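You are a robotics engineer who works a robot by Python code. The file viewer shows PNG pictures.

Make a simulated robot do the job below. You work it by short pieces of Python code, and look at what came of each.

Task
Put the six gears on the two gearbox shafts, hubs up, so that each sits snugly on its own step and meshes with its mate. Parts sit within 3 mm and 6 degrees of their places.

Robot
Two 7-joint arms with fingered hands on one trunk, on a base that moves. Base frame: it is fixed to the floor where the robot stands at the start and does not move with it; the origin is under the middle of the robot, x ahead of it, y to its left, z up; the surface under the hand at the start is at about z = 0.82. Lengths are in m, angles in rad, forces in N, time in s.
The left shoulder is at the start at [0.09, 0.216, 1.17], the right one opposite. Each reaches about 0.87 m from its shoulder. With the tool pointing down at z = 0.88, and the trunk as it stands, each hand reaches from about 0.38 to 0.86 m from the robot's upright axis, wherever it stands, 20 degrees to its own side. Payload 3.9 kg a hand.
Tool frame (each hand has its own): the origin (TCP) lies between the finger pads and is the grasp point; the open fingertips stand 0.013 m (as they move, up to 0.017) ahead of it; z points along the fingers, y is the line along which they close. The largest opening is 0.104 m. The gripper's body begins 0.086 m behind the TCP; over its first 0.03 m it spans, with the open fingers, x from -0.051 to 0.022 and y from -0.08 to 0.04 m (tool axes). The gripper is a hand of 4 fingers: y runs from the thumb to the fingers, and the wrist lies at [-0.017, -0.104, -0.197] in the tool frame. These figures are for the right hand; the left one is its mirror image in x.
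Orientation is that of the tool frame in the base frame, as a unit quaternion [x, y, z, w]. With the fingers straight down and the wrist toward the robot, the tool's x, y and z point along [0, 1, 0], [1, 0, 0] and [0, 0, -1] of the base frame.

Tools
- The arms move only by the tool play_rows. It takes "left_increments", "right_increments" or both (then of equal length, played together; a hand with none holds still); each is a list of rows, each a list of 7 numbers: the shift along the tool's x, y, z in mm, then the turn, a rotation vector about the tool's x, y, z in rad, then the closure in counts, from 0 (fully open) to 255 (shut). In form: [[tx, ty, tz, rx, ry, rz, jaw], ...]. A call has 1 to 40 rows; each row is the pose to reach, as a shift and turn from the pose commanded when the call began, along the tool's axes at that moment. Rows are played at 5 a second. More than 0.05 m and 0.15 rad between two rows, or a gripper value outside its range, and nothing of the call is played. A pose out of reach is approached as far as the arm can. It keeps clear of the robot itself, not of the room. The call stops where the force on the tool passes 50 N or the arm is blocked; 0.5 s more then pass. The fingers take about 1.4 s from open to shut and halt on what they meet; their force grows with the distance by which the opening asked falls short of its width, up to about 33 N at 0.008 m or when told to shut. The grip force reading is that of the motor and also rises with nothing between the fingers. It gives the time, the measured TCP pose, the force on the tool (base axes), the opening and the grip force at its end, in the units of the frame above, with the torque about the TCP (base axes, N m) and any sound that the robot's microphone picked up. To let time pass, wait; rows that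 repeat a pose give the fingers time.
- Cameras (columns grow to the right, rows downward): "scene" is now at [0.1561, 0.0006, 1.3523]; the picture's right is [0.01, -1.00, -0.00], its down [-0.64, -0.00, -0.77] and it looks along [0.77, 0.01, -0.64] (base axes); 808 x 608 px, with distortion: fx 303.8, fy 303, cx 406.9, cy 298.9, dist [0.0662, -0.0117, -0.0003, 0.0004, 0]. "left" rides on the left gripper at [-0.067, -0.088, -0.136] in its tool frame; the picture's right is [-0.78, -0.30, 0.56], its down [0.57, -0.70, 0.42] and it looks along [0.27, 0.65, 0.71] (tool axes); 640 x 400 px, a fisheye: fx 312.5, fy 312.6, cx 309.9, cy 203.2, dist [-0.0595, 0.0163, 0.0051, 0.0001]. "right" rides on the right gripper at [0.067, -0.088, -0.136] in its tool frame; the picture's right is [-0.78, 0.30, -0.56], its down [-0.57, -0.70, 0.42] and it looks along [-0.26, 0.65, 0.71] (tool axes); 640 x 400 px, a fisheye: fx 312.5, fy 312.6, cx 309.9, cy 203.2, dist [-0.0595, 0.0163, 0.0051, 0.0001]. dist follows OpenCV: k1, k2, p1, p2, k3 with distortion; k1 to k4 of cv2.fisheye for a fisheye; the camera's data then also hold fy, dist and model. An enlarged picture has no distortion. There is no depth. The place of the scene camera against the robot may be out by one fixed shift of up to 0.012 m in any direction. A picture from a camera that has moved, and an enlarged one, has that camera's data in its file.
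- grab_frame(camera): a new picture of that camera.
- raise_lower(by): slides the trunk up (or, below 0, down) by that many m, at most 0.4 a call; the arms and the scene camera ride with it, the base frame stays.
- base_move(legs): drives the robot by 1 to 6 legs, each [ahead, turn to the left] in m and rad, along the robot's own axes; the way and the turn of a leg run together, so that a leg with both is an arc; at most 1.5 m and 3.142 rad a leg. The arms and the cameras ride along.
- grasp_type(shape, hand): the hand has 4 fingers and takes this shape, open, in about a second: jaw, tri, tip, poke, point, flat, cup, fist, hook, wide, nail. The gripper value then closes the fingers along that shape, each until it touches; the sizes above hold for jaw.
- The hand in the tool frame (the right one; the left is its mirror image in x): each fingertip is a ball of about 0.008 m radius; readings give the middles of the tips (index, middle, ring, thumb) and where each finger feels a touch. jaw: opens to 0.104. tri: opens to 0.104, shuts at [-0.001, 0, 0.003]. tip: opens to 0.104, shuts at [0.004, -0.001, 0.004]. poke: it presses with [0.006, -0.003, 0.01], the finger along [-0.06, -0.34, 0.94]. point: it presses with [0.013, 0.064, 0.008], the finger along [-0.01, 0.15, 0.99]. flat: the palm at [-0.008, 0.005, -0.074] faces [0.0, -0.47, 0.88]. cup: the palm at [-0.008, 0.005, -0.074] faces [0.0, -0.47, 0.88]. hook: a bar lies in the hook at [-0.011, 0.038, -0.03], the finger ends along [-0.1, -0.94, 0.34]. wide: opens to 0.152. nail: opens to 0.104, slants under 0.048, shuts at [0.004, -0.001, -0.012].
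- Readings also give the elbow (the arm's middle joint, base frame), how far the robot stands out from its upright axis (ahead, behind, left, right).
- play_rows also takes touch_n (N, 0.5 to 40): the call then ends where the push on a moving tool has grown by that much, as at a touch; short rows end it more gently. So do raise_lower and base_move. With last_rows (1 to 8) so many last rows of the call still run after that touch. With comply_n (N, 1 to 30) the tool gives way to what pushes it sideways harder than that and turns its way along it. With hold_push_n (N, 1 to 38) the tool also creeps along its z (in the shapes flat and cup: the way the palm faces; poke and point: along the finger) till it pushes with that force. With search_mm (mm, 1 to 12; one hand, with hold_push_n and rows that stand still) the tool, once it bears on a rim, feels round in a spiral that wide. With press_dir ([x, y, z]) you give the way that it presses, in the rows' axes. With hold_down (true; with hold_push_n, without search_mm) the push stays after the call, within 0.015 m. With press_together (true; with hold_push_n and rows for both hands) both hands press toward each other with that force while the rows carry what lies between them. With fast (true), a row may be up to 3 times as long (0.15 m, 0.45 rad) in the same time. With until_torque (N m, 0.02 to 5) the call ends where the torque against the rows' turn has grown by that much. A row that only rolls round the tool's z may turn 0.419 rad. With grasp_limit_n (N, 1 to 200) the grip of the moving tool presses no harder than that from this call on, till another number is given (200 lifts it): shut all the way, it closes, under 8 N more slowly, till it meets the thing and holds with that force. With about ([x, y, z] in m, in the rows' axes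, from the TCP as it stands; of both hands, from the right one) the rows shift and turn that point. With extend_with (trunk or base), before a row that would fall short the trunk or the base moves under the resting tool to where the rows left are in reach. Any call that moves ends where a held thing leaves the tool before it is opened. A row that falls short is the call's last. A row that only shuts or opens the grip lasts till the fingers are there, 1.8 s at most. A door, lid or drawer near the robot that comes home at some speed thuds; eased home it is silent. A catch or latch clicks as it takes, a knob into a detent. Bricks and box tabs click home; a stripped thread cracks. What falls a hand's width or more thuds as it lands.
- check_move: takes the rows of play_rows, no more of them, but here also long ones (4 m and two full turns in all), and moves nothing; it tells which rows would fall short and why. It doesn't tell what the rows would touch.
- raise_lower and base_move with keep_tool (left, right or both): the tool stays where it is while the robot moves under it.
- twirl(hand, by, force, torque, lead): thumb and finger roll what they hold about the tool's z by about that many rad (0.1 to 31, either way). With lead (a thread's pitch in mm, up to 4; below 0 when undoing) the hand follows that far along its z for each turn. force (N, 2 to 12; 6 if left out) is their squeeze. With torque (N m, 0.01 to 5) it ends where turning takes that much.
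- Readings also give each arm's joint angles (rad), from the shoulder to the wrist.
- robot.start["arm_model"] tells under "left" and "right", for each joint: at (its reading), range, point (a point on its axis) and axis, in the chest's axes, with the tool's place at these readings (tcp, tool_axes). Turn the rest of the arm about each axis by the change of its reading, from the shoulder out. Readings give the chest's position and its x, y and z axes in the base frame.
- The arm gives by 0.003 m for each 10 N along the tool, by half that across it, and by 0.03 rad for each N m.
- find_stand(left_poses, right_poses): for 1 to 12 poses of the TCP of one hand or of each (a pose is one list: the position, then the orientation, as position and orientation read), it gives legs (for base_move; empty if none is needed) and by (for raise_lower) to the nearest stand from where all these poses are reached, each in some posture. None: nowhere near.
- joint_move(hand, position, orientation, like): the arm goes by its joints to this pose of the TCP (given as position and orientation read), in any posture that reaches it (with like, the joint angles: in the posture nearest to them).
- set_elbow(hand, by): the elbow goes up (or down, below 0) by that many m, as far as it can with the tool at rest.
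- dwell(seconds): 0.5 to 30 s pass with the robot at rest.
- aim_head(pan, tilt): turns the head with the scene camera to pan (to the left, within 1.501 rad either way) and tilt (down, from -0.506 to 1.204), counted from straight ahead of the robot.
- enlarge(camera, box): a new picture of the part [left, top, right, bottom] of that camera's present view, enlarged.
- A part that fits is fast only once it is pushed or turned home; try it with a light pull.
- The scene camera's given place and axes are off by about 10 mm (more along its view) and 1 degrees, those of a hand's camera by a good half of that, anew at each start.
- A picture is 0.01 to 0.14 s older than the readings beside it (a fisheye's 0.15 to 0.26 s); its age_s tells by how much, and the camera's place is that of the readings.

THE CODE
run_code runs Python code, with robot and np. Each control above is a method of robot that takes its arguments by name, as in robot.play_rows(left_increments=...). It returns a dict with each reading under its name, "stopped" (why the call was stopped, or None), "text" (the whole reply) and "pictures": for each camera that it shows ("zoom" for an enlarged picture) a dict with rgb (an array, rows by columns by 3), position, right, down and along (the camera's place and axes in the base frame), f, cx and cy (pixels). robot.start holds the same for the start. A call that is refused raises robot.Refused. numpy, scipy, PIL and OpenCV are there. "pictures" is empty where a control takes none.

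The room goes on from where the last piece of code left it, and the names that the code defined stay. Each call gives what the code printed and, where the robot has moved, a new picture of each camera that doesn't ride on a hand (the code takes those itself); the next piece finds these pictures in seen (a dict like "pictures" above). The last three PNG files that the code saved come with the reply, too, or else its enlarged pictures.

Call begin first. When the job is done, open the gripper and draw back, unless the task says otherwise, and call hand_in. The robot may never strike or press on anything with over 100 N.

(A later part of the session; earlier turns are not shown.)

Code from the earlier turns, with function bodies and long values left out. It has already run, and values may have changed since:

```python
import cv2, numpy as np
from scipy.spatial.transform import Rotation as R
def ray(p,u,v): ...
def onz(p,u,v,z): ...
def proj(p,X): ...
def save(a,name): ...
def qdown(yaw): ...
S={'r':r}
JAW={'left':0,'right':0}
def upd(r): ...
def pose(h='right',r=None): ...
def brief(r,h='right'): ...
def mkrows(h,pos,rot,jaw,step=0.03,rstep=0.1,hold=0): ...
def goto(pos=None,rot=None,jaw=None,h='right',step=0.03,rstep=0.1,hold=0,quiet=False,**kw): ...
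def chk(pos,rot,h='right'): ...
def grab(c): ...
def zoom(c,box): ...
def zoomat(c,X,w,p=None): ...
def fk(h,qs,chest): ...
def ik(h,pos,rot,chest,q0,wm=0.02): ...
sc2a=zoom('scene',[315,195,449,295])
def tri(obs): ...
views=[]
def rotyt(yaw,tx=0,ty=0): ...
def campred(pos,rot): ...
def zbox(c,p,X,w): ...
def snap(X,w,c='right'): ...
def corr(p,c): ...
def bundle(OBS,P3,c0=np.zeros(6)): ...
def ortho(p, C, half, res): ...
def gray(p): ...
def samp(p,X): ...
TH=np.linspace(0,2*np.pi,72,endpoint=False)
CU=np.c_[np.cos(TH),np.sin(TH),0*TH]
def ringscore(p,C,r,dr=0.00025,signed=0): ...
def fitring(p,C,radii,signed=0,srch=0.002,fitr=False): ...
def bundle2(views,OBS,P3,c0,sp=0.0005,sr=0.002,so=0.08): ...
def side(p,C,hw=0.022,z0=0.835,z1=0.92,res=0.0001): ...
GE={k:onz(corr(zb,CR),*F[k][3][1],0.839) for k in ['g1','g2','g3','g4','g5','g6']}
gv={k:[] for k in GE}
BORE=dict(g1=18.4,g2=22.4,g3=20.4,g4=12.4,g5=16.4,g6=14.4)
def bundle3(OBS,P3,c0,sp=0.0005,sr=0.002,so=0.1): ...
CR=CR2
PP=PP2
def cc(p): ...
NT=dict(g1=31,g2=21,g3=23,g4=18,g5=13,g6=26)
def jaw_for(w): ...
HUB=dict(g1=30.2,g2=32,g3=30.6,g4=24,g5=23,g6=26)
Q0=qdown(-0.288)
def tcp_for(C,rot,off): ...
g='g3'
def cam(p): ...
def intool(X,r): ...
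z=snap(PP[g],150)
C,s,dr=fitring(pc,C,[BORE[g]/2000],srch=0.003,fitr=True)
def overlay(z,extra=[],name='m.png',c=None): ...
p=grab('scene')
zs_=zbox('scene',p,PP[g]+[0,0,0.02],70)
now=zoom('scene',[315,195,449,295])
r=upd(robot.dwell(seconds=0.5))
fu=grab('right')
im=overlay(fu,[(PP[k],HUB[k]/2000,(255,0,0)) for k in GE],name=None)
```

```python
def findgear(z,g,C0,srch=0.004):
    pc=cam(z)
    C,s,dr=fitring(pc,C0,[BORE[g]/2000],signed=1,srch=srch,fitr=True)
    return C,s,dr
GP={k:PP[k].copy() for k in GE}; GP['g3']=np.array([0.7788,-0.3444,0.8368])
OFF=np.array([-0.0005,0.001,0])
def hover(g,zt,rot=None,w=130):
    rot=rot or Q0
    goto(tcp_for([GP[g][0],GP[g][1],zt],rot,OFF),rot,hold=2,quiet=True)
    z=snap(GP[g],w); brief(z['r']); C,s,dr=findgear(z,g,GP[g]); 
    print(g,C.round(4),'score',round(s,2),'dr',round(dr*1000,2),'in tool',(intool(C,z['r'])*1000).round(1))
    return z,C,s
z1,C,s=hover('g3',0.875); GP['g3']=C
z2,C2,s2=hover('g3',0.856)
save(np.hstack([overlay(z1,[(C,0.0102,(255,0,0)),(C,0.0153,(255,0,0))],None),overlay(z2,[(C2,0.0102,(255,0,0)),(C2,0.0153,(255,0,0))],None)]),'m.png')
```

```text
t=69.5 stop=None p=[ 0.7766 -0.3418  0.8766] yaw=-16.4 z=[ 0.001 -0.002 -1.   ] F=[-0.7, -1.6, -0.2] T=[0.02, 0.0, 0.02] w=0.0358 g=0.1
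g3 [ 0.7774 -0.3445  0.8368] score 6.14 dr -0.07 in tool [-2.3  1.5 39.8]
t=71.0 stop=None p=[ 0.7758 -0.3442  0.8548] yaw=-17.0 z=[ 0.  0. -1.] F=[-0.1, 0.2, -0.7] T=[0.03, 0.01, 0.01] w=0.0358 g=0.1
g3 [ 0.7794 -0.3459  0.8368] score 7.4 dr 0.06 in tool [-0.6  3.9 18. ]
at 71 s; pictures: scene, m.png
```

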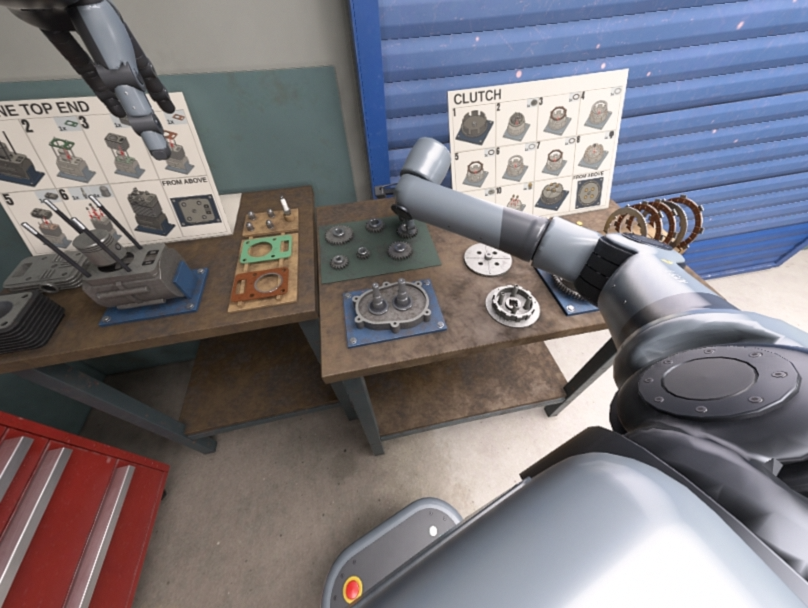

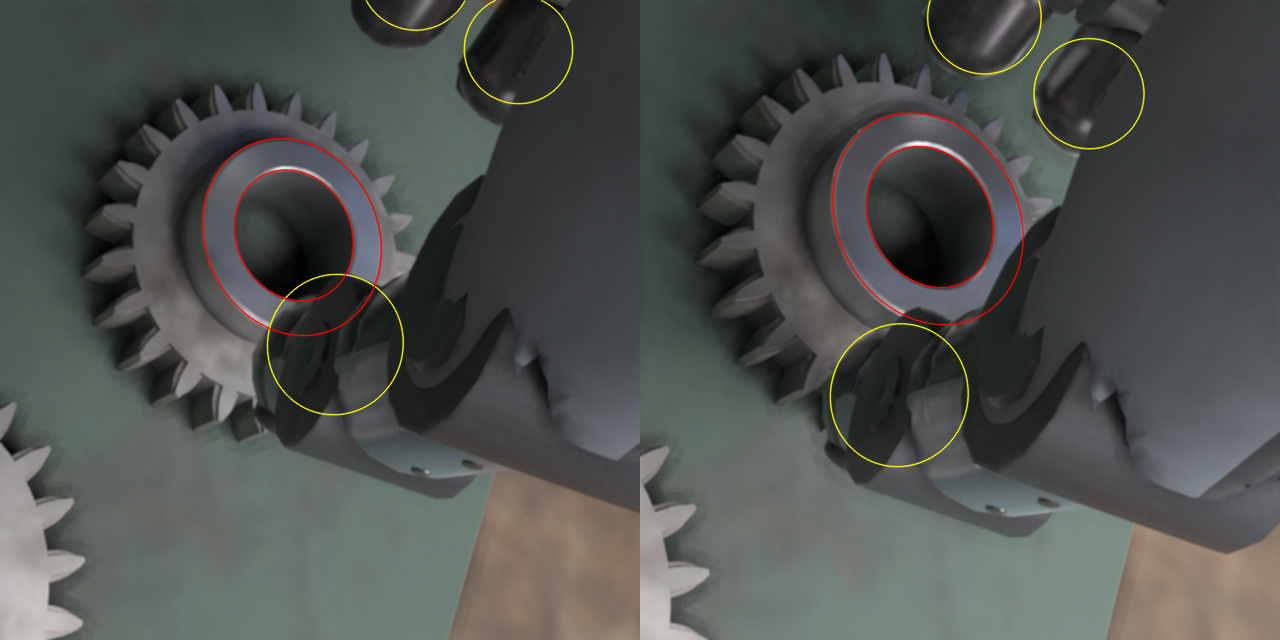

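```python
allz=views+[gv['g1'][i] for i in range(4)]+[z,z1,z2]
ps=[];qs=[]
for v in allz:
    p,q=pose('right',v['r']); M=np.array([v['right'],v['down'],v['along']]).T
    ps.append(q.inv().apply(v['position']-p)); qs.append(q.inv()*R.from_matrix(M))
ps=np.array(ps); qm=R.concatenate(qs).mean()
for a_,b_ in zip(ps,qs): print((a_*1000).round(1),((qm.inv()*b_).as_rotvec()*1000).round(1))
print(ps.mean(0),ps.std(0),qm.as_matrix().T)
# FK consistency
for v in allz:
    r=v['r']; p,M,_=fk('right',r['right_joint angles'],np.zeros(3)); Mc=np.array(r['chest axes']).T
    print(((Mc@p+r['chest position']-r['right_position'])*1000).round(1),end=' ')
```

```text
[  66.8  -88.4 -137.2] [1.5 2.2 0.2]
[  66.   -88.8 -137.3] [-1.6 -0.2  0.1]
[  66.7  -89.9 -137.3] [ 0.1  0.9 -1.6]
[  66.1  -88.3 -137.4] [-1.5  1.3 -0.6]
[  65.5  -88.9 -136.6] [ 1.5 -3.   0. ]
[  66.3  -87.7 -136.7] [-0.8 -0.7  0.4]
[  66.4  -90.  -137.4] [ 0.9  1.2 -1.5]
[  66.7  -89.8 -138.6] [ 0.9 -0.1 -1.1]
[  65.8  -89.  -137.8] [-0.7  0.6  0.7]
[  66.   -88.5 -137.1] [-1.3  0.7  1.7]
[  66.6  -88.2 -138.3] [-2.7 -2.4  1.8]
[  64.7  -89.  -137.9] [0.2 0.4 2.4]
[  68.   -88.3 -138.1] [ 0.2  0.3 -0.2]
[  65.4  -89.3 -138.4] [ 0.6 -0.3 -0.2]
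[  66.1  -88.7 -135.8] [1.9 0.5 0.3]
[  65.7  -89.6 -136. ] [-1.2  1.3  0.4]
[  65.9  -88.9 -138.9] [ 2.1 -2.8 -2.8]
[ 0.06615622 -0.08889926 -0.1374526 ] [0.00068723 0.00062214 0.00084443] [[-0.77571305  0.29656008 -0.55706497]
 [-0.57304214 -0.70077601  0.42489492]
 [-0.2643709   0.64881824  0.71354252]]
[-0.1 -0.8 -1.6] [-0.4 -1.1 -1.2] [-1.3 -1.4 -0.7] [ 0.3 -2.3 -1.2] [-0.5 -0.9  0.9] [-0.6 -0.5  1.1] [-0.1  1.2  1.9] [ 0.2 -0.7  0.6] [1.1 0.  1.1] [ 0.8 -1.8  0.8] [ 0.5 -0.6  2.1] [ 0.1 -1.1  0.5] [-0.1  1.   0.6] [ 1.3 -0.6  2.3] [ 0.6 -0.4 -1.2] [ 0.7 -0.7  0.7] [1.2 0.7 1.2]
at 71 s; pictures: none, as the robot has not moved
```

```python
CT_p=ps.mean(0); CT_R=qm
def bestpose(z):
    p,q=pose('right',z['r']); qc=R.from_matrix(np.array([z['right'],z['down'],z['along']]).T)*CT_R.inv()
    qq=R.concatenate([q,qc]).mean()
    pc=np.array(z['position'])-qq.apply(CT_p)
    return (p+pc)/2,qq
def camat(z,p,q):
    d=dict(z); M=(q*CT_R).as_matrix(); d['position']=p+q.apply(CT_p); d['right'],d['down'],d['along']=M.T
    return corr(d,CR)
def cam(z): return camat(z,*bestpose(z))
def toolcam(z): return camat(z,np.zeros(3),R.identity())
def intool2(X,z):
    p,q=bestpose(z); return q.inv().apply(np.array(X)-p)
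for zz in (z1,z2):
    C,s,dr=findgear(zz,'g3',GP['g3']); print(C.round(4),(intool2(C,zz)*1000).round(1))
def rel(d,rv=(0,0,0),jaw=None,n=1,hold=0,quiet=False,**kw):
    if jaw is None: jaw=JAW['right']
    JAW['right']=jaw
    rows=[[float(x)*i/n for x in d]+[float(x)*i/n for x in rv]+[jaw] for i in range(1,n+1)]
    r=upd(robot.play_rows(right_increments=rows+[rows[-1]]*hold,**kw))
    if not quiet: brief(r)
    return r
e=(intool2(C,z2)-OFF)*1000
rel([e[0],e[1],3],hold=1)
r=rel([0,0,16],n=16,touch_n=2); print(r['text'])
z=snap(GP['g3'],130); brief(z['r']); C,s,dr=findgear(z,'g3',C); print(C.round(4),s,(intool2(C,z)*1000).round(1))
```

```text
[ 0.7783 -0.3445  0.8368] [-1.8  2.7 39.1]
[ 0.7789 -0.3457  0.8368] [-0.6  3.4 18.7]
t=71.9 stop=None p=[ 0.7785 -0.3461  0.8528] yaw=-17.0 z=[ 0.  0. -1.] F=[-0.2, 0.2, 0.1] T=[-0.01, 0.03, -0.03] w=0.0358 g=0.0
t=74.7 stop=stopped in row 12 (right hand): the force on the tool changed by as much as was asked; the commanded pose now lies on the row's line, as far along as the tool got p=[ 0.7786 -0.3464  0.844 ] yaw=-17.0 z=[ 0.  0. -1.] F=[-0.4, -0.9, 0.6] T=[-0.04, 0.01, 0.01] w=0.0359 g=0.1
clock: 74.7
left_position: [0.6607, 0.014, 1.1881]
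left_orientation: [0.709, 0.706, 0.0, -0.001]
left_wrist_force: [1.2, 0.1, 0.2]
left_ft_torque: [0.0, -0.01, 0.01]
left_grip_width: 0.1036
left_grasp_force: 0.0
left_shape: jaw
left_fingertips: [[-0.0121, 0.0591, 0.003], [0.0108, 0.0597, 0.0039], [0.0349, 0.0605, 0.0003], [0.0005, -0.0599, 0.0009]]
left_joint angles: [1.74, 0.869, -0.977, 1.482, -1.847, 1.653, -2.199]
left_elbow: [0.4325, 0.3244, 1.2633]
right_position: [0.7786, -0.3464, 0.844]
right_orientation: [0.804, 0.595, 0.0, 0.0]
right_wrist_force: [-0.4, -0.9, 0.6]
right_ft_torque: [-0.04, 0.01, 0.01]
right_grip_width: 0.0359
right_grasp_force: 0.1
right_shape: tri
right_fingertips: [[0.0089, 0.0268, 0.0036], [-0.0108, 0.0273, 0.0045], [-0.0295, -0.0068, -0.0545], [0.0002, -0.0282, 0.0029]]
right_touch: [[0.0088, 0.0268, 0.0123], [-0.0078, 0.0249, 0.0128], -, -]
right_joint angles: [0.654, 0.939, -0.675, 1.51, 0.628, -1.133, 0.911]
right_elbow: [0.3342, -0.4253, 1.0249]
right joints allow a turn about the tool's z of: [1.571, -1.571]
trunk travel left (down, up): [-0.598, 0.342]
robot x, y, heading: [0.0877, -0.0035, -0.004]
stands out: [0.752, 0.235, 0.402, 0.503]
chest position: [0.0891, 0.0007, 1.1457]
chest axes: [[1.0, -0.0032, -0.0001], [0.0032, 1.0, 0.0001], [0.0001, -0.0001, 1.0]]
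head pan, tilt: [-0.499, 0.902]
stopped in row 12 (right hand): the force on the tool changed by as much as was asked; the commanded pose now lies on the row's line, as far along as the tool got
t=75.2 stop=None p=[ 0.7785 -0.3459  0.8442] yaw=-17.1 z=[ 0.  0. -1.] F=[0.5, -1.5, 1.2] T=[-0.05, -0.02, -0.05] w=0.0368 g=0.0
[ 0.7796 -0.3446  0.8368] 6.095646384520163 [1.  0.6 7.2]
at 75 s; pictures: scene, 163_zoom.png
```

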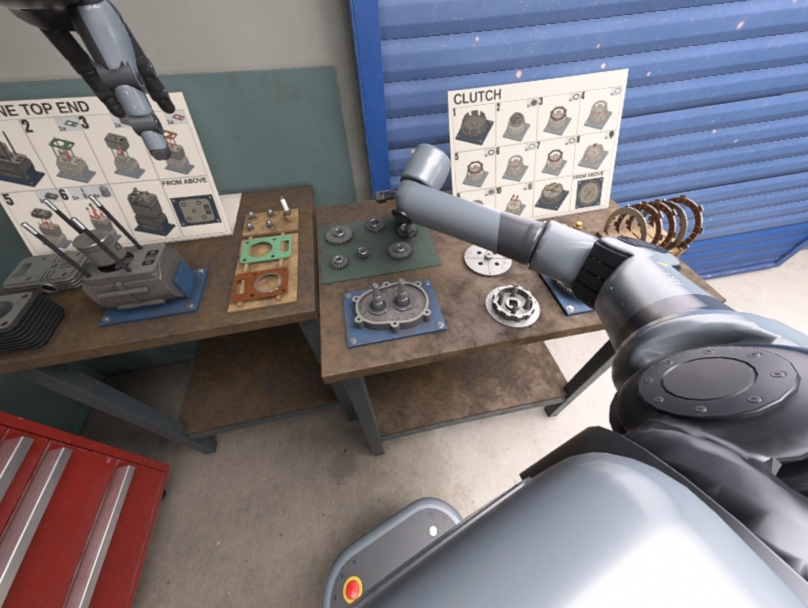

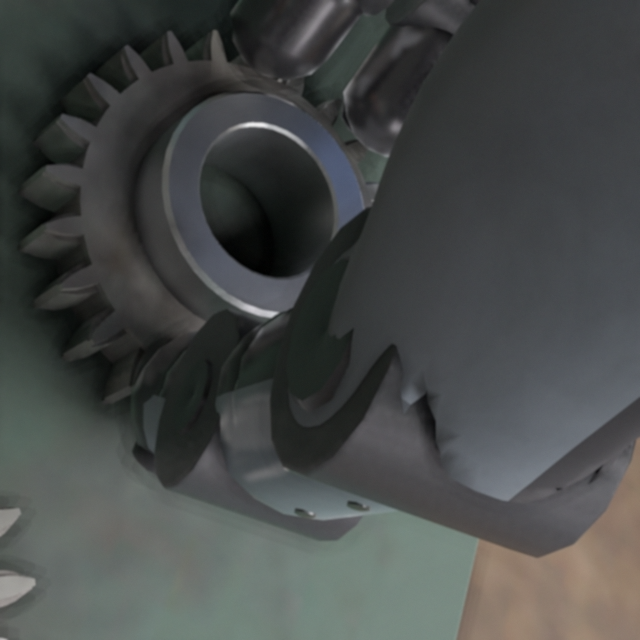

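```python
GP['g3']=np.array([0.7790,-0.3450,0.8368])
RT={k:(NT[k]+2)*2.25e-3/2 for k in NT}
def offs(g):
    a=RT[g]+0.0075; return np.array([-0.0003,(a-np.sqrt(a*a-0.0105**2))/2,0])
rel([0,0,-15],n=2)
QP=qdown(0.1); OFF=offs('g3')
goto(jaw=jaw_for(2*RT['g3']+0.008),hold=2)
z,C,s=hover('g3',0.856,QP,w=150)
e=(intool2(C,z)-OFF)*1000; print(e)
rel([e[0],e[1],10],n=2,hold=1)
r=rel([0,0,18],n=18,touch_n=2); print(r.get('right_touch'),r['right_fingertips'])
z=snap(GP['g3'],150); brief(z['r']); C,s,dr=findgear(z,'g3',C); print(C.round(4),s,(intool2(C,z)*1000).round(1))
```

```text
t=76.2 stop=None p=[ 0.7798 -0.3451  0.8576] yaw=-17.0 z=[ 0.  0. -1.] F=[0.6, -0.1, -0.4] T=[-0.02, -0.03, 0.0] w=0.0372 g=0.1
t=77.4 stop=None p=[ 0.7799 -0.3452  0.8574] yaw=-17.0 z=[ 0.  0. -1.] F=[-0.1, -0.8, -0.6] T=[0.02, -0.01, -0.03] w=0.064 g=0.1
t=79.2 stop=None p=[ 0.7771 -0.3463  0.8578] yaw=6.0 z=[ 0.  0. -1.] F=[0.1, 0.8, 0.0] T=[-0.01, -0.01, 0.0] w=0.0642 g=0.1
g3 [ 0.7797 -0.3458  0.8368] score 6.54 dr -0.01 in tool [ 0.2  2.6 21. ]
[-0.14914146  1.68457666 20.40804903]
t=80.0 stop=None p=[ 0.7781 -0.3458  0.8465] yaw=6.0 z=[ 0.  0. -1.] F=[-0.6, 1.5, -0.2] T=[-0.01, 0.02, 0.0] w=0.0642 g=0.0
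t=83.4 stop=stopped in row 15 (right hand): the force on the tool changed by as much as was asked; the commanded pose now lies on the row's line, as far along as the tool got p=[ 0.7791 -0.3452  0.835 ] yaw=6.0 z=[ 0.003  0.    -1.   ] F=[0.0, -0.1, 1.0] T=[0.01, -0.01, -0.03] w=0.0653 g=0.1
[None, [-0.0111, 0.0392, 0.0129], None, None] [[0.0103, 0.0394, 0.0035], [-0.0108, 0.0403, 0.0037], [-0.0295, -0.0068, -0.0545], [-0.0003, -0.0409, 0.0026]]
t=83.9 stop=None p=[ 0.7791 -0.3453  0.8349] yaw=6.0 z=[ 0.003  0.    -1.   ] F=[0.4, -0.2, 0.6] T=[0.02, -0.02, -0.01] w=0.0654 g=0.0
[ 0.7788 -0.3448  0.8368] 5.665856657096981 [ 0.2  0.5 -1.6]
at 84 s; pictures: scene, 170_zoom.png, 175_zoom.png
```

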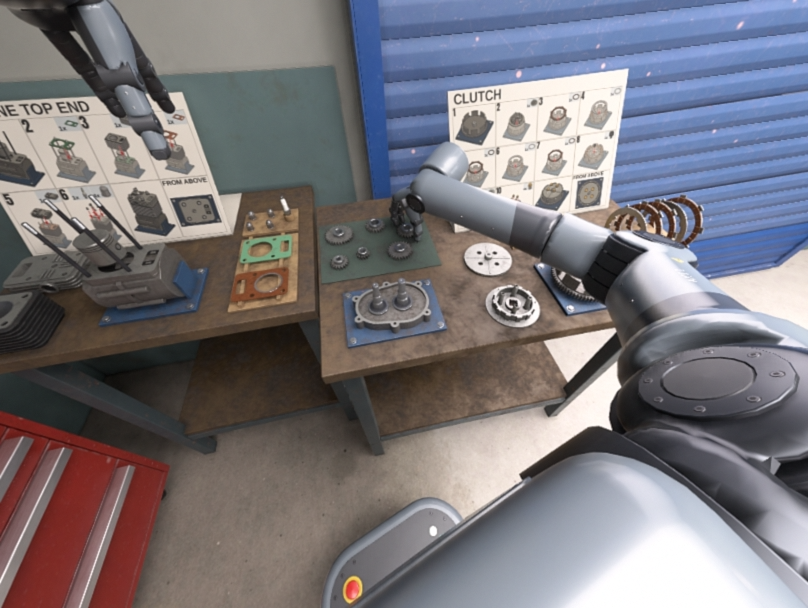

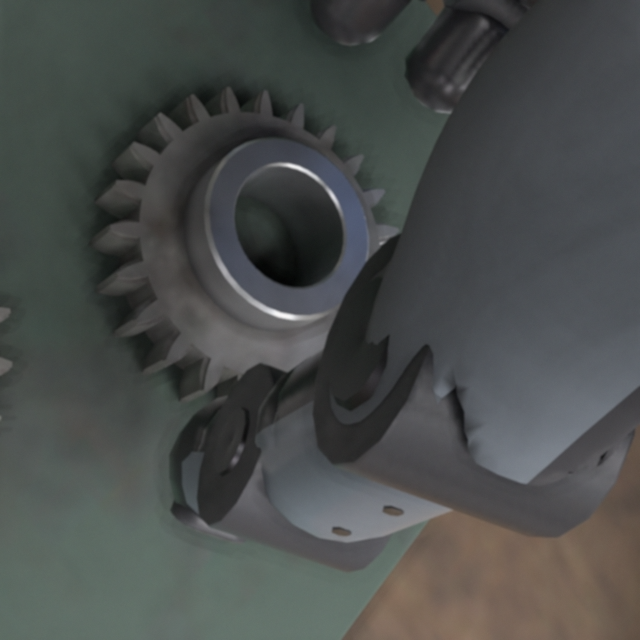

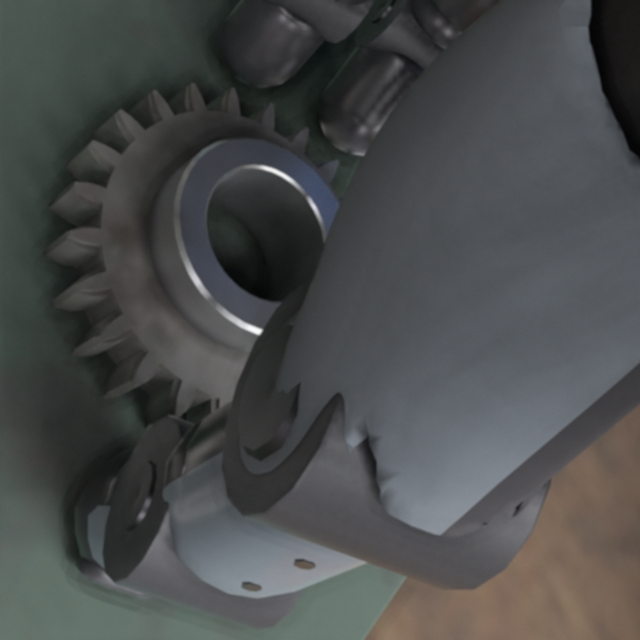

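```python
CT_p=CT_p+np.array([0,0,-0.002])
for k in PP: PP[k]=PP[k]+[0,0,0.002]
for k in GP: GP[k]=GP[k]+[0,0,0.002]
rel([0,0,-0.4])
r=rel([0,0,0],jaw=255,hold=3,grasp_limit_n=18); print(r.get('right_touch'),r['right_fingertips'])
za_=snap(GP['g3'],150); C,s,dr=findgear(za_,'g3',GP['g3']); print(C.round(4),s,(intool2(C,za_)*1000).round(1)); H0=intool2(C,za_)
r=rel([0,0,-6],n=3,hold=3); print(r.get('right_touch'),r['right_fingertips'],r['right_mean force'])
z=snap(GP['g3']+[0,0,0.006],150)
C,s,dr=fitring(toolcam(z),H0,[BORE['g3']/2000],signed=1,srch=0.003,fitr=True); print((C*1000).round(2),s,dr)
```

```text
t=84.2 stop=None p=[ 0.7791 -0.3453  0.8349] yaw=6.0 z=[ 0.003  0.    -1.   ] F=[-0.7, -0.5, 0.3] T=[0.0, -0.03, 0.01] w=0.0656 g=0.0
t=85.9 stop=None p=[ 0.7779 -0.345   0.8405] yaw=6.0 z=[ 0.003  0.    -1.   ] F=[1.6, -0.3, 5.2] T=[-0.01, 0.18, 0.02] w=0.0417 g=17.6
[[0.0086, 0.0246, 0.0049], [-0.0101, 0.0231, 0.0042], None, [-0.0024, -0.0269, 0.0103]] [[0.0088, 0.0286, 0.0032], [-0.0112, 0.0281, 0.0026], [-0.0301, -0.0071, -0.0604], [-0.0007, -0.0271, 0.002]]
[ 0.7759 -0.3448  0.8388] 4.301942964048603 [ 0.1 -2.8  1.1]
t=87.8 stop=None p=[ 0.7781 -0.3456  0.8413] yaw=6.0 z=[ 0.  0. -1.] F=[0.7, 0.6, 0.0] T=[-0.02, 0.05, 0.0] w=0.0372 g=17.5
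[[0.0082, 0.0244, 0.0061], [-0.0096, 0.021, 0.0044], None, [-0.0027, -0.0284, 0.0116]] [[0.0089, 0.0288, 0.0034], [-0.0115, 0.0272, 0.0031], [-0.0295, -0.0043, -0.0636], [-0.0015, -0.0276, 0.0029]] [0.29, 0.11, 0.44]
[ 1.75 -5.38  1.13] 3.407637239471787 -0.00045732821450002414
at 88 s; pictures: scene, 181_zoom.png, 185_zoom.png
```

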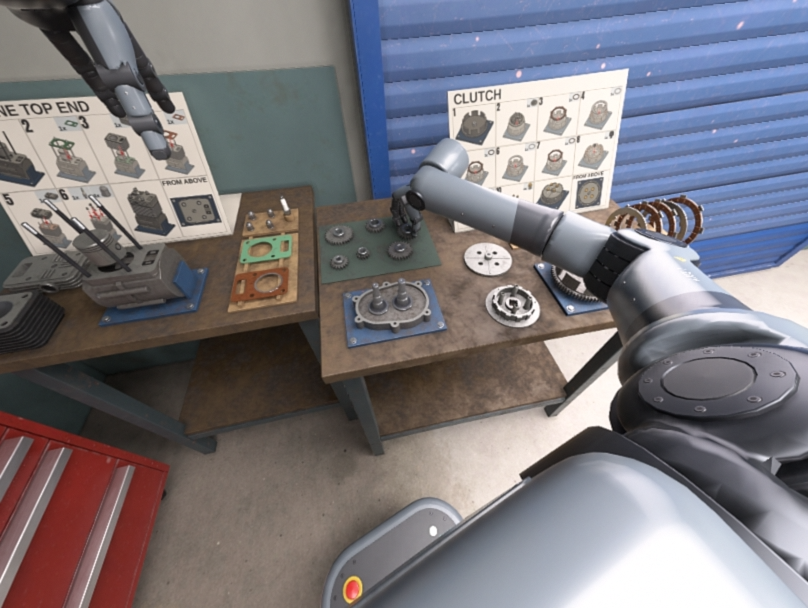

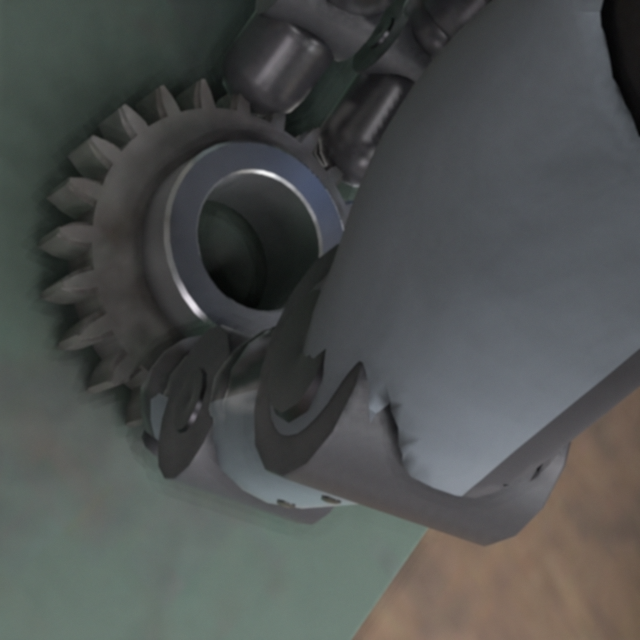

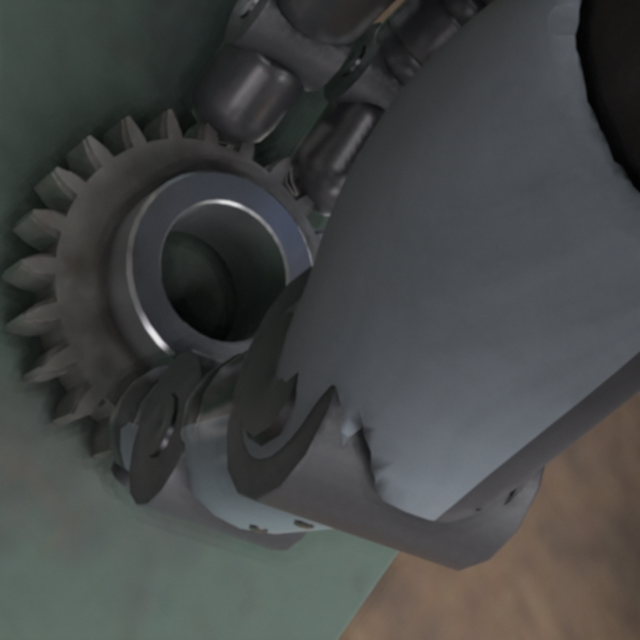

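```python
rows=[[0,0,0,0,0,0,j] for j in (165,155,145,135,125,115,105,95)]
r=upd(robot.play_rows(right_increments=rows)); JAW['right']=95; brief(r); print(r.get('right_touch'), [l for l in r['text'].split('\n') if 'sound' in l or 'heard' in l])
rel([0,0,-20],n=2,hold=1)
z=snap(GP['g3'],150); C,s,dr=findgear(z,'g3',GP['g3'],srch=0.006); print(C.round(4),s,dr); 
```

```text
t=91.5 stop=None p=[ 0.7788 -0.3451  0.8421] yaw=6.0 z=[ 0.  0. -1.] F=[-0.8, 0.1, -0.2] T=[-0.04, -0.03, -0.03] w=0.0644 g=0.1
None []
t=92.4 stop=None p=[ 0.7789 -0.3463  0.862 ] yaw=6.0 z=[ 0.001 -0.001 -1.   ] F=[0.1, 1.0, -0.2] T=[0.0, 0.0, 0.0] w=0.0646 g=0.1
[ 0.7738 -0.3449  0.8388] 6.730776248347992 -8.424112897590347e-05
at 93 s; pictures: scene, 191_zoom.png
```

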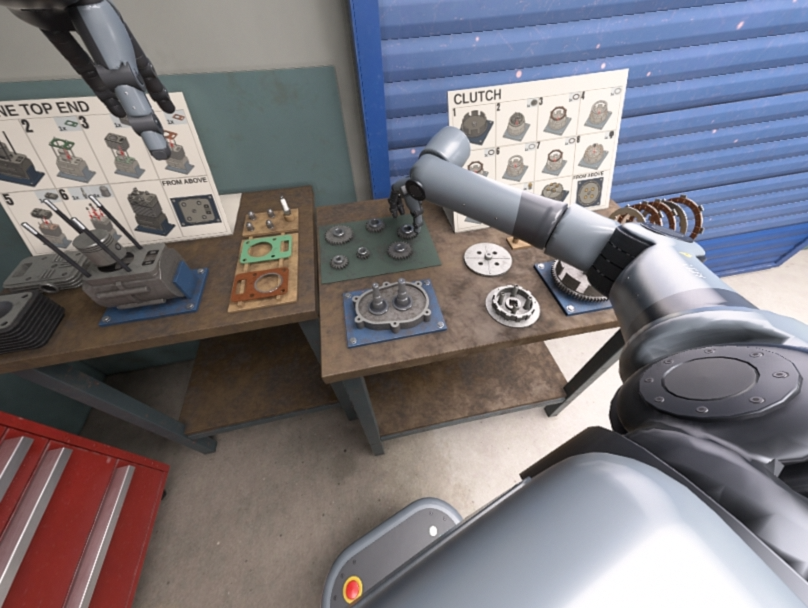

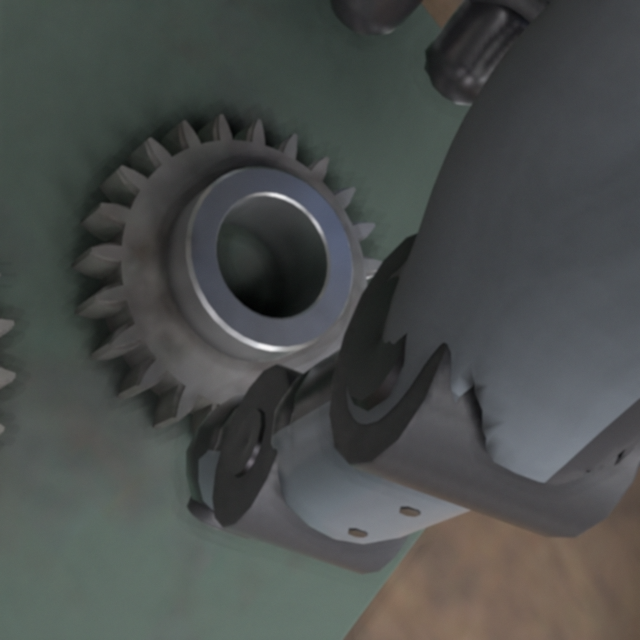

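```python
GP['g3']=C
goto([0.60,0.03,1.22],qdown(-1.4),h='left')
robot.aim_head(pan=0.1,tilt=0.35)
ims=[]
for sh,js in (('tri',(110,180)),('nail',(100,150,180,210))):
    r=upd(robot.grasp_type(shape=sh,hand='left'))
    for j in js:
        r=goto(jaw=j,h='left',hold=3,quiet=True); print(sh,j,r['left_grip_width'],r['left_fingertips'])
        p=grab('scene'); zz=zbox('scene',p,pose('left')[0]+[0,0,0.025],100); ims.append(zz['rgb'][:,60:748])
save(np.vstack([np.hstack(ims[:3]),np.hstack(ims[3:])]),'m.png')
```

```text
t=95.3 stop=None p=[0.6261 0.0232 1.2063] yaw=-45.6 z=[ 0.     0.004 -1.   ] F=[-0.9, 0.2, 0.3] T=[0.04, -0.03, 0.01] w=0.1036 g=0.1
tri 110 0.0593 [[-0.0103, 0.0375, 0.0047], [0.0106, 0.0371, 0.0042], [0.0305, -0.007, -0.0539], [-0.0008, -0.0384, 0.003]]
tri 180 0.0297 [[-0.0091, 0.0232, 0.0034], [0.0108, 0.023, 0.0041], [0.0305, -0.007, -0.0539], [-0.0003, -0.024, 0.0026]]
nail 100 0.0632 [[-0.0097, 0.0382, -0.0019], [0.0116, -0.0026, -0.0458], [0.0305, -0.007, -0.0539], [0.0006, -0.0401, -0.0022]]
nail 150 0.0426 [[-0.0099, 0.0278, -0.0117], [0.0116, -0.0026, -0.0458], [0.0305, -0.007, -0.0539], [0.0005, -0.0305, -0.0132]]
nail 180 0.0295 [[-0.0087, 0.0217, -0.0103], [0.011, -0.0028, -0.0463], [0.0305, -0.007, -0.0539], [-0.001, -0.0244, -0.0135]]
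nail 210 0.0178 [[-0.0083, 0.0154, -0.0118], [0.011, -0.0028, -0.0463], [0.0305, -0.007, -0.0539], [-0.0004, -0.0178, -0.0129]]
at 109 s; pictures: scene
```

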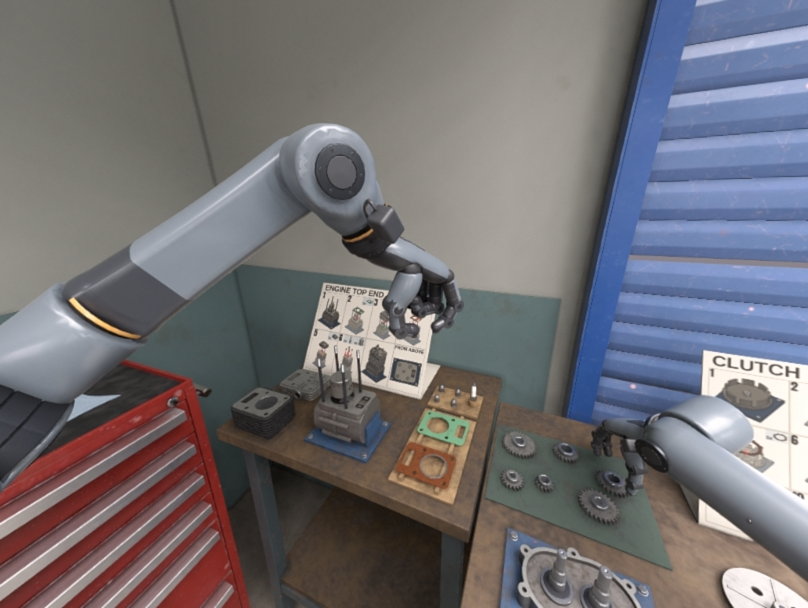

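View /workdir/runs/start0/m.png

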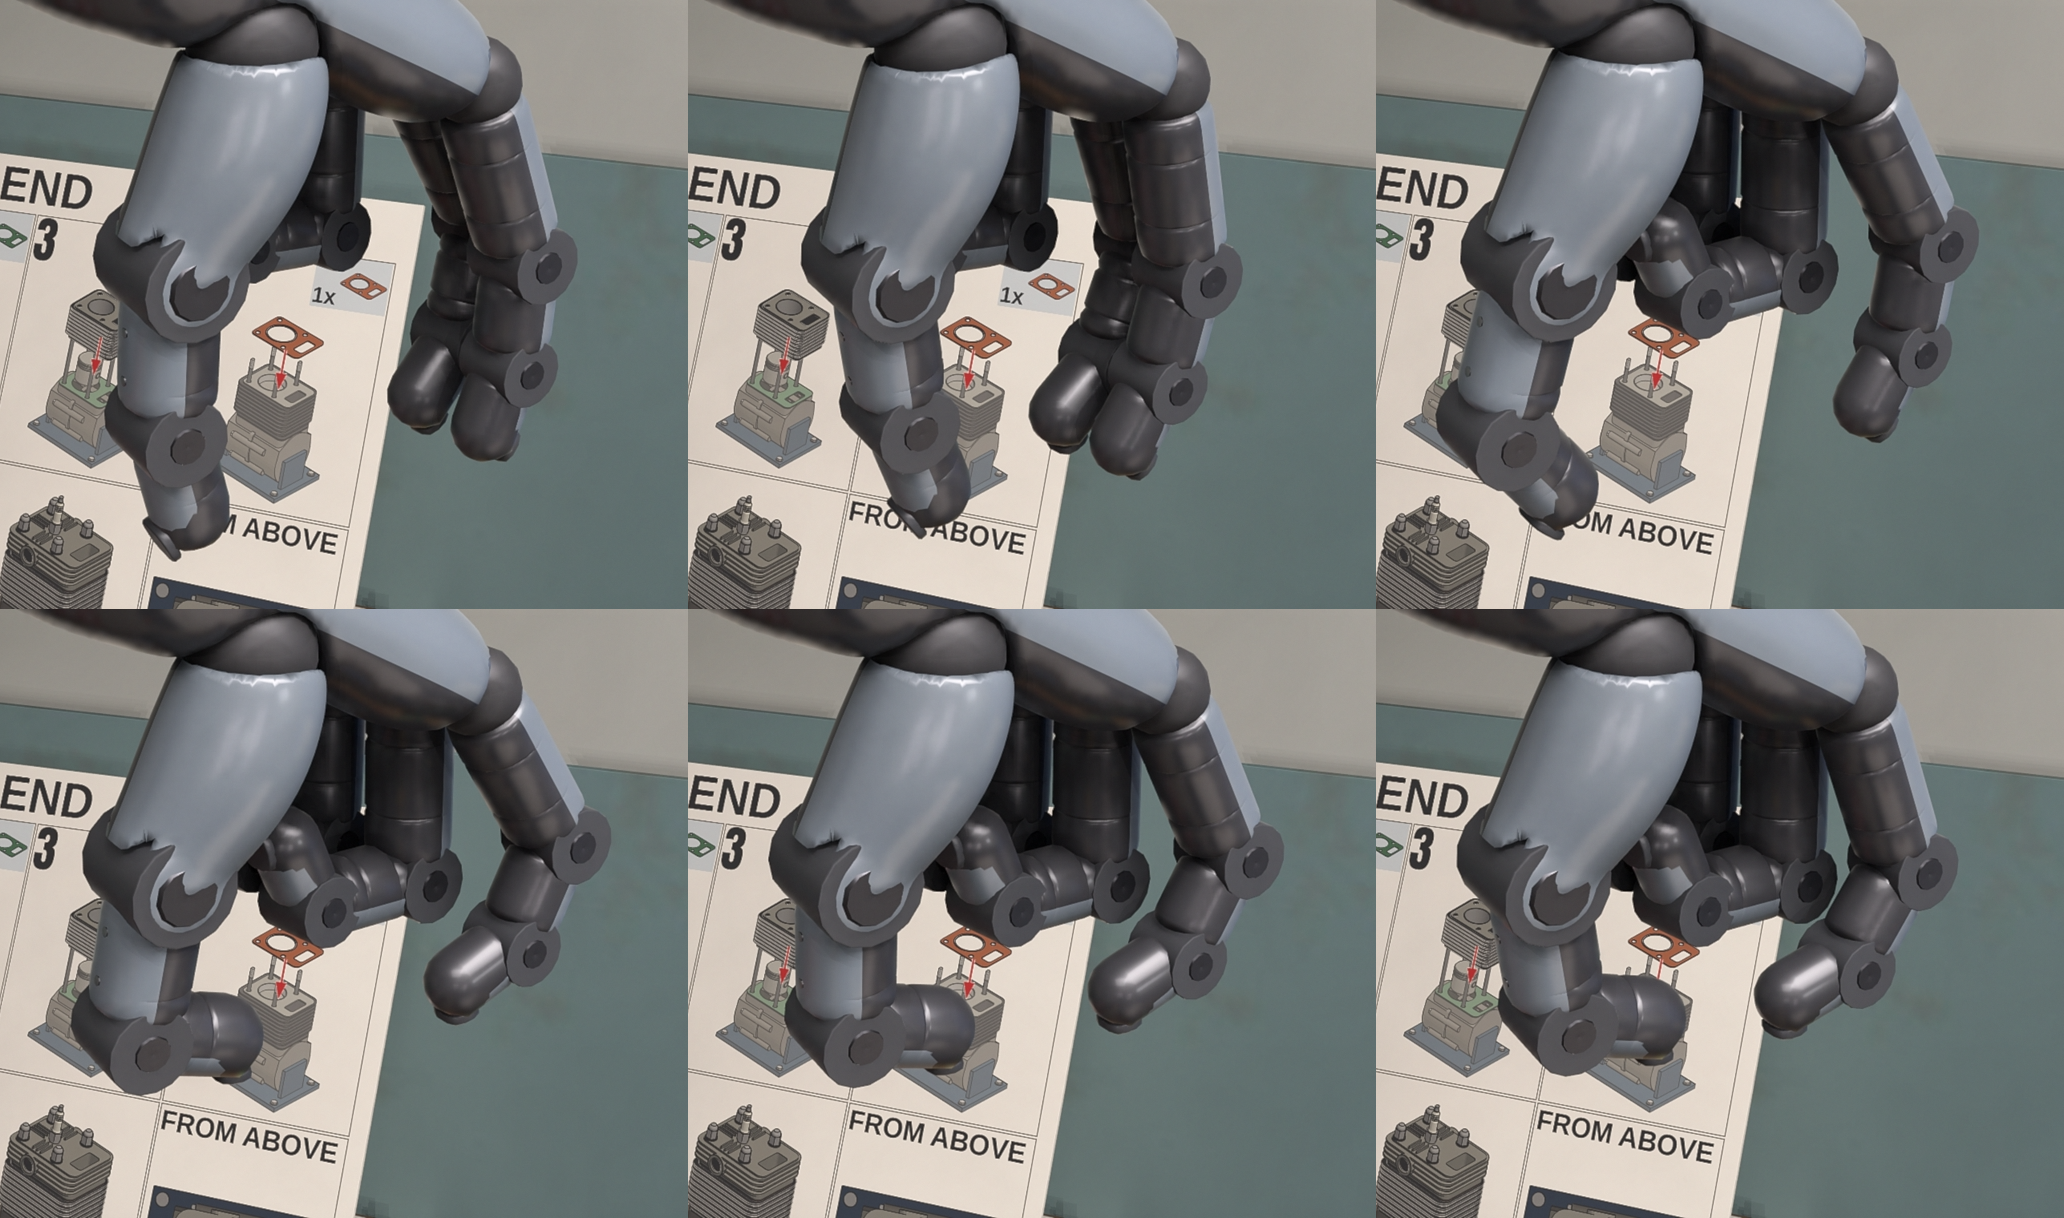

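```python
brief(S['r'],'left'); print(S['r']['left_joint angles'])
save(cv2.resize(np.vstack([np.hstack(ims[:3]),np.hstack(ims[3:])]),None,fx=0.9,fy=0.9),'m3.png')
```

```text
t=108.9 stop=None p=[0.6262 0.0231 1.2062] yaw=-45.6 z=[ 0.     0.004 -1.   ] F=[0.1, 0.8, 0.2] T=[-0.02, 0.0, 0.0] w=0.0178 g=0.1
[1.524, 0.925, -0.714, 1.492, -1.559, 1.524, -3.011]
at 109 s; pictures: m3.png
```

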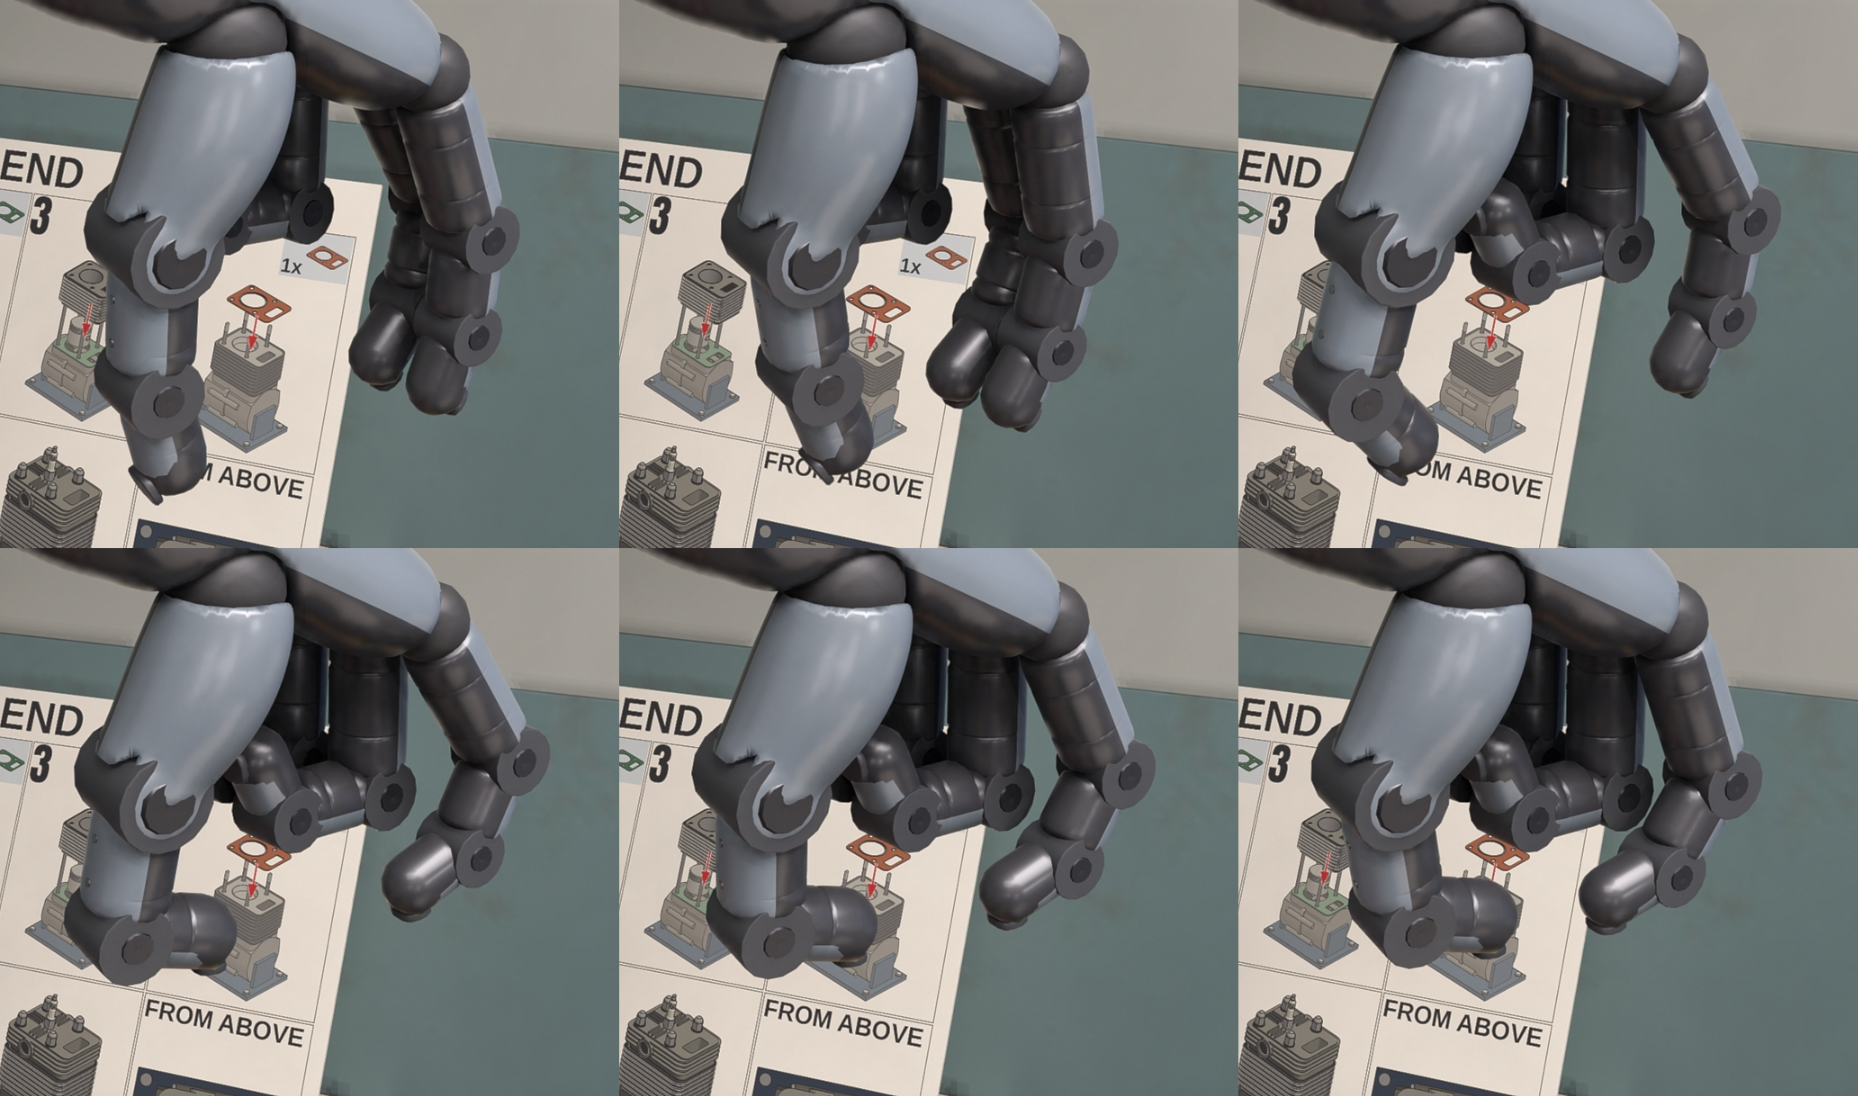

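```python
goto([0.62,0.05,1.2],qdown(-0.2),h='left',jaw=0)
robot.grasp_type(shape='jaw',hand='left')
upd(robot.aim_head(pan=-0.5,tilt=0.9))
QP=qdown(0.15)*R.from_rotvec([-0.02,0,0])
z,C,s=hover('g3',0.856,QP,w=150); GP['g3']=C
def center_err(C,z,zt=0.0):
    # where the gear axis will be in the tool frame after a vertical descent to TCP z=0.835
    p,q=bestpose(z); X=np.array([C[0],C[1],0.831])-np.array([p[0],p[1],0.835])
    return q.inv().apply(X)
def wrel(dw,rvw=(0,0,0),**kw):
    q=pose()[1]; return rel(q.inv().apply(np.array(dw,float)),q.inv().apply(np.array(rvw,float)),**kw)
e=center_err(C,z)-OFF; e[2]=0; ew=pose()[1].apply(e)*1000; print(ew)
wrel([ew[0],ew[1],-14],n=2,hold=1)
r=wrel([0,0,-12],n=12,touch_n=2); print(r.get('right_touch'),r['right_fingertips'])
r=rel([0,0,0],hold=5,hold_push_n=4); print(r.get('right_touch'),r['right_fingertips'],r.get('right_mean force'))
```

```text
t=110.6 stop=None p=[0.6188 0.0495 1.2008] yaw=-11.6 z=[ 0.001 -0.002 -1.   ] F=[-0.3, -0.3, 0.2] T=[0.04, 0.0, 0.01] w=0.0958 g=0.0
t=114.9 stop=None p=[ 0.7719 -0.3436  0.8573] yaw=8.8 z=[ 0.02   0.004 -1.   ] F=[0.8, -0.4, 0.5] T=[0.0, -0.03, -0.03] w=0.0646 g=0.0
g3 [ 0.7735 -0.3441  0.8388] score 6.53 dr -0.09 in tool [-0.8  1.2 18.5]
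[ 1.07087653 -0.46766739  0.01888598]
t=116.7 stop=None p=[ 0.7735 -0.3458  0.8421] yaw=8.7 z=[ 0.02   0.004 -1.   ] F=[1.0, 0.0, -0.7] T=[0.0, 0.01, -0.03] w=0.0646 g=0.2
t=119.2 stop=stopped in row 9 (right hand): the force on the tool changed by as much as was asked; the commanded pose now lies on the row's line, as far along as the tool got p=[ 0.7736 -0.3445  0.8366] yaw=8.8 z=[ 0.02   0.004 -1.   ] F=[0.6, -0.1, 0.1] T=[0.0, 0.01, 0.01] w=0.065 g=0.0
[None, None, None, [0.0033, -0.0463, 0.0121]] [[0.0092, 0.0411, 0.0043], [-0.0108, 0.0401, 0.0033], [-0.0293, -0.0075, -0.0547], [-0.0001, -0.0414, 0.0026]]
t=121.1 stop=None p=[ 0.7734 -0.345   0.8361] yaw=8.8 z=[ 0.015  0.003 -1.   ] F=[0.2, -0.7, 2.5] T=[-0.02, 0.13, 0.0] w=0.0636 g=0.1
[None, None, None, [0.0034, -0.0476, 0.0123]] [[0.0092, 0.0411, 0.0043], [-0.0108, 0.0401, 0.0033], [-0.0293, -0.0075, -0.0547], [-0.0004, -0.0422, 0.0023]] [0.66, -0.31, 3.32]
at 121 s; pictures: scene, 222_zoom.png
```

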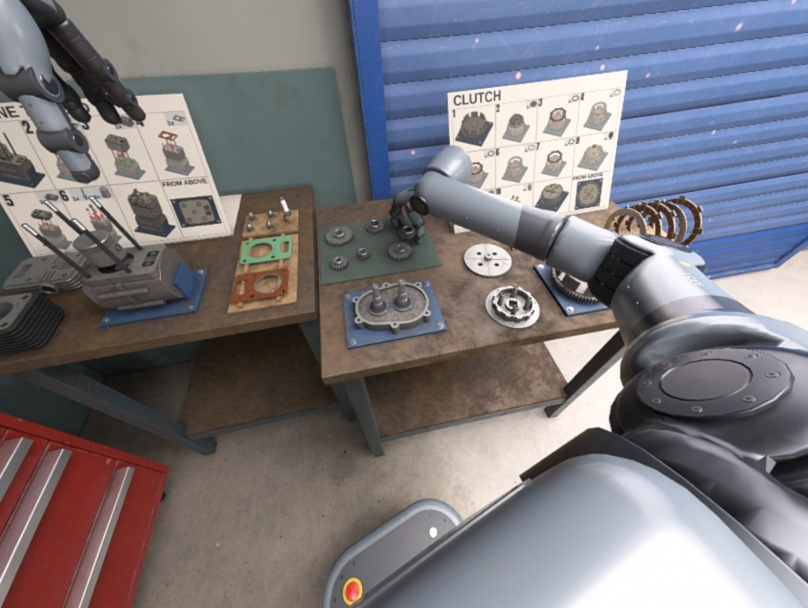

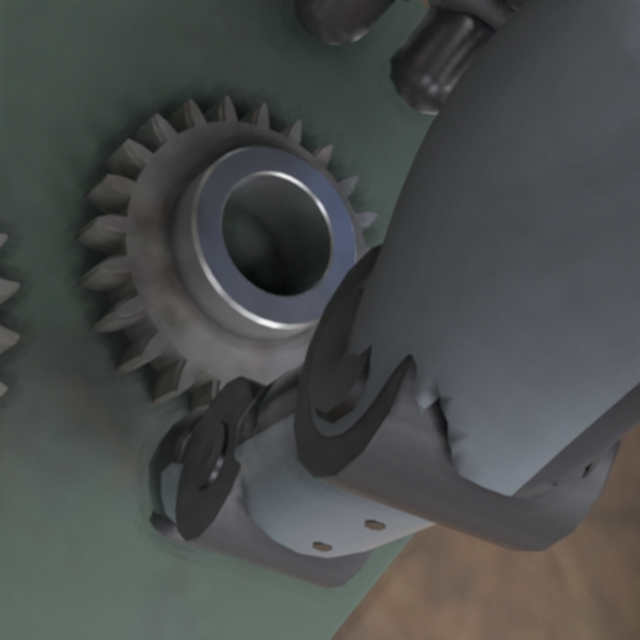

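```python
def fing(r): print('touch',r.get('right_touch'),'\n tips',[r['right_fingertips'][i] for i in (0,1,3)],'meanF',r.get('right_mean force'))
r=rel([0,0,0],rv=[0.009,0,0],hold=4,hold_push_n=3); fing(r)
r=rel([0,0,0],jaw=255,hold=5,hold_push_n=3,grasp_limit_n=6); fing(r)
z=snap(GP['g3'],150); C,s,dr=findgear(z,'g3',GP['g3']); print(C.round(4),s,(intool2(C,z)*1000).round(1)); fing(z['r'])
```

```text
t=124.6 stop=None p=[ 0.7732 -0.3446  0.8362] yaw=8.6 z=[ 0.006  0.    -1.   ] F=[-0.2, -0.5, 4.0] T=[-0.01, -0.08, -0.02] w=0.0657 g=0.0
touch [None, [-0.0108, 0.0409, 0.0126], None, [0.0042, -0.0471, 0.0121]] 
 tips [[0.0092, 0.0411, 0.0043], [-0.0108, 0.0401, 0.0033], [0.0002, -0.0409, 0.0031]] meanF [0.26, -0.49, 2.62]
t=126.5 stop=None p=[ 0.773  -0.3451  0.8362] yaw=8.8 z=[ 0.001  0.002 -1.   ] F=[-0.6, 0.0, 0.8] T=[0.03, 0.09, 0.0] w=0.0493 g=6.3
touch [[0.0095, 0.0275, 0.006], [-0.0094, 0.0268, 0.0052], None, [0.002, -0.0304, 0.006]] 
 tips [[0.0091, 0.0325, 0.004], [-0.011, 0.0319, 0.0045], [0.0002, -0.0342, 0.0036]] meanF [0.21, 0.01, 3.18]
[ 0.7714 -0.3444  0.8388] 5.524612300320109 [ 0.4 -1.2 -4.3]
touch [[0.0086, 0.0271, 0.0041], [-0.0099, 0.027, 0.0051], None, [0.0025, -0.03, 0.0063]] 
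 tips [[0.0091, 0.0325, 0.004], [-0.011, 0.0319, 0.0045], [0.0004, -0.0331, 0.0034]] meanF [-0.14, -0.33, 2.32]
at 128 s; pictures: scene, 231_zoom.png
```

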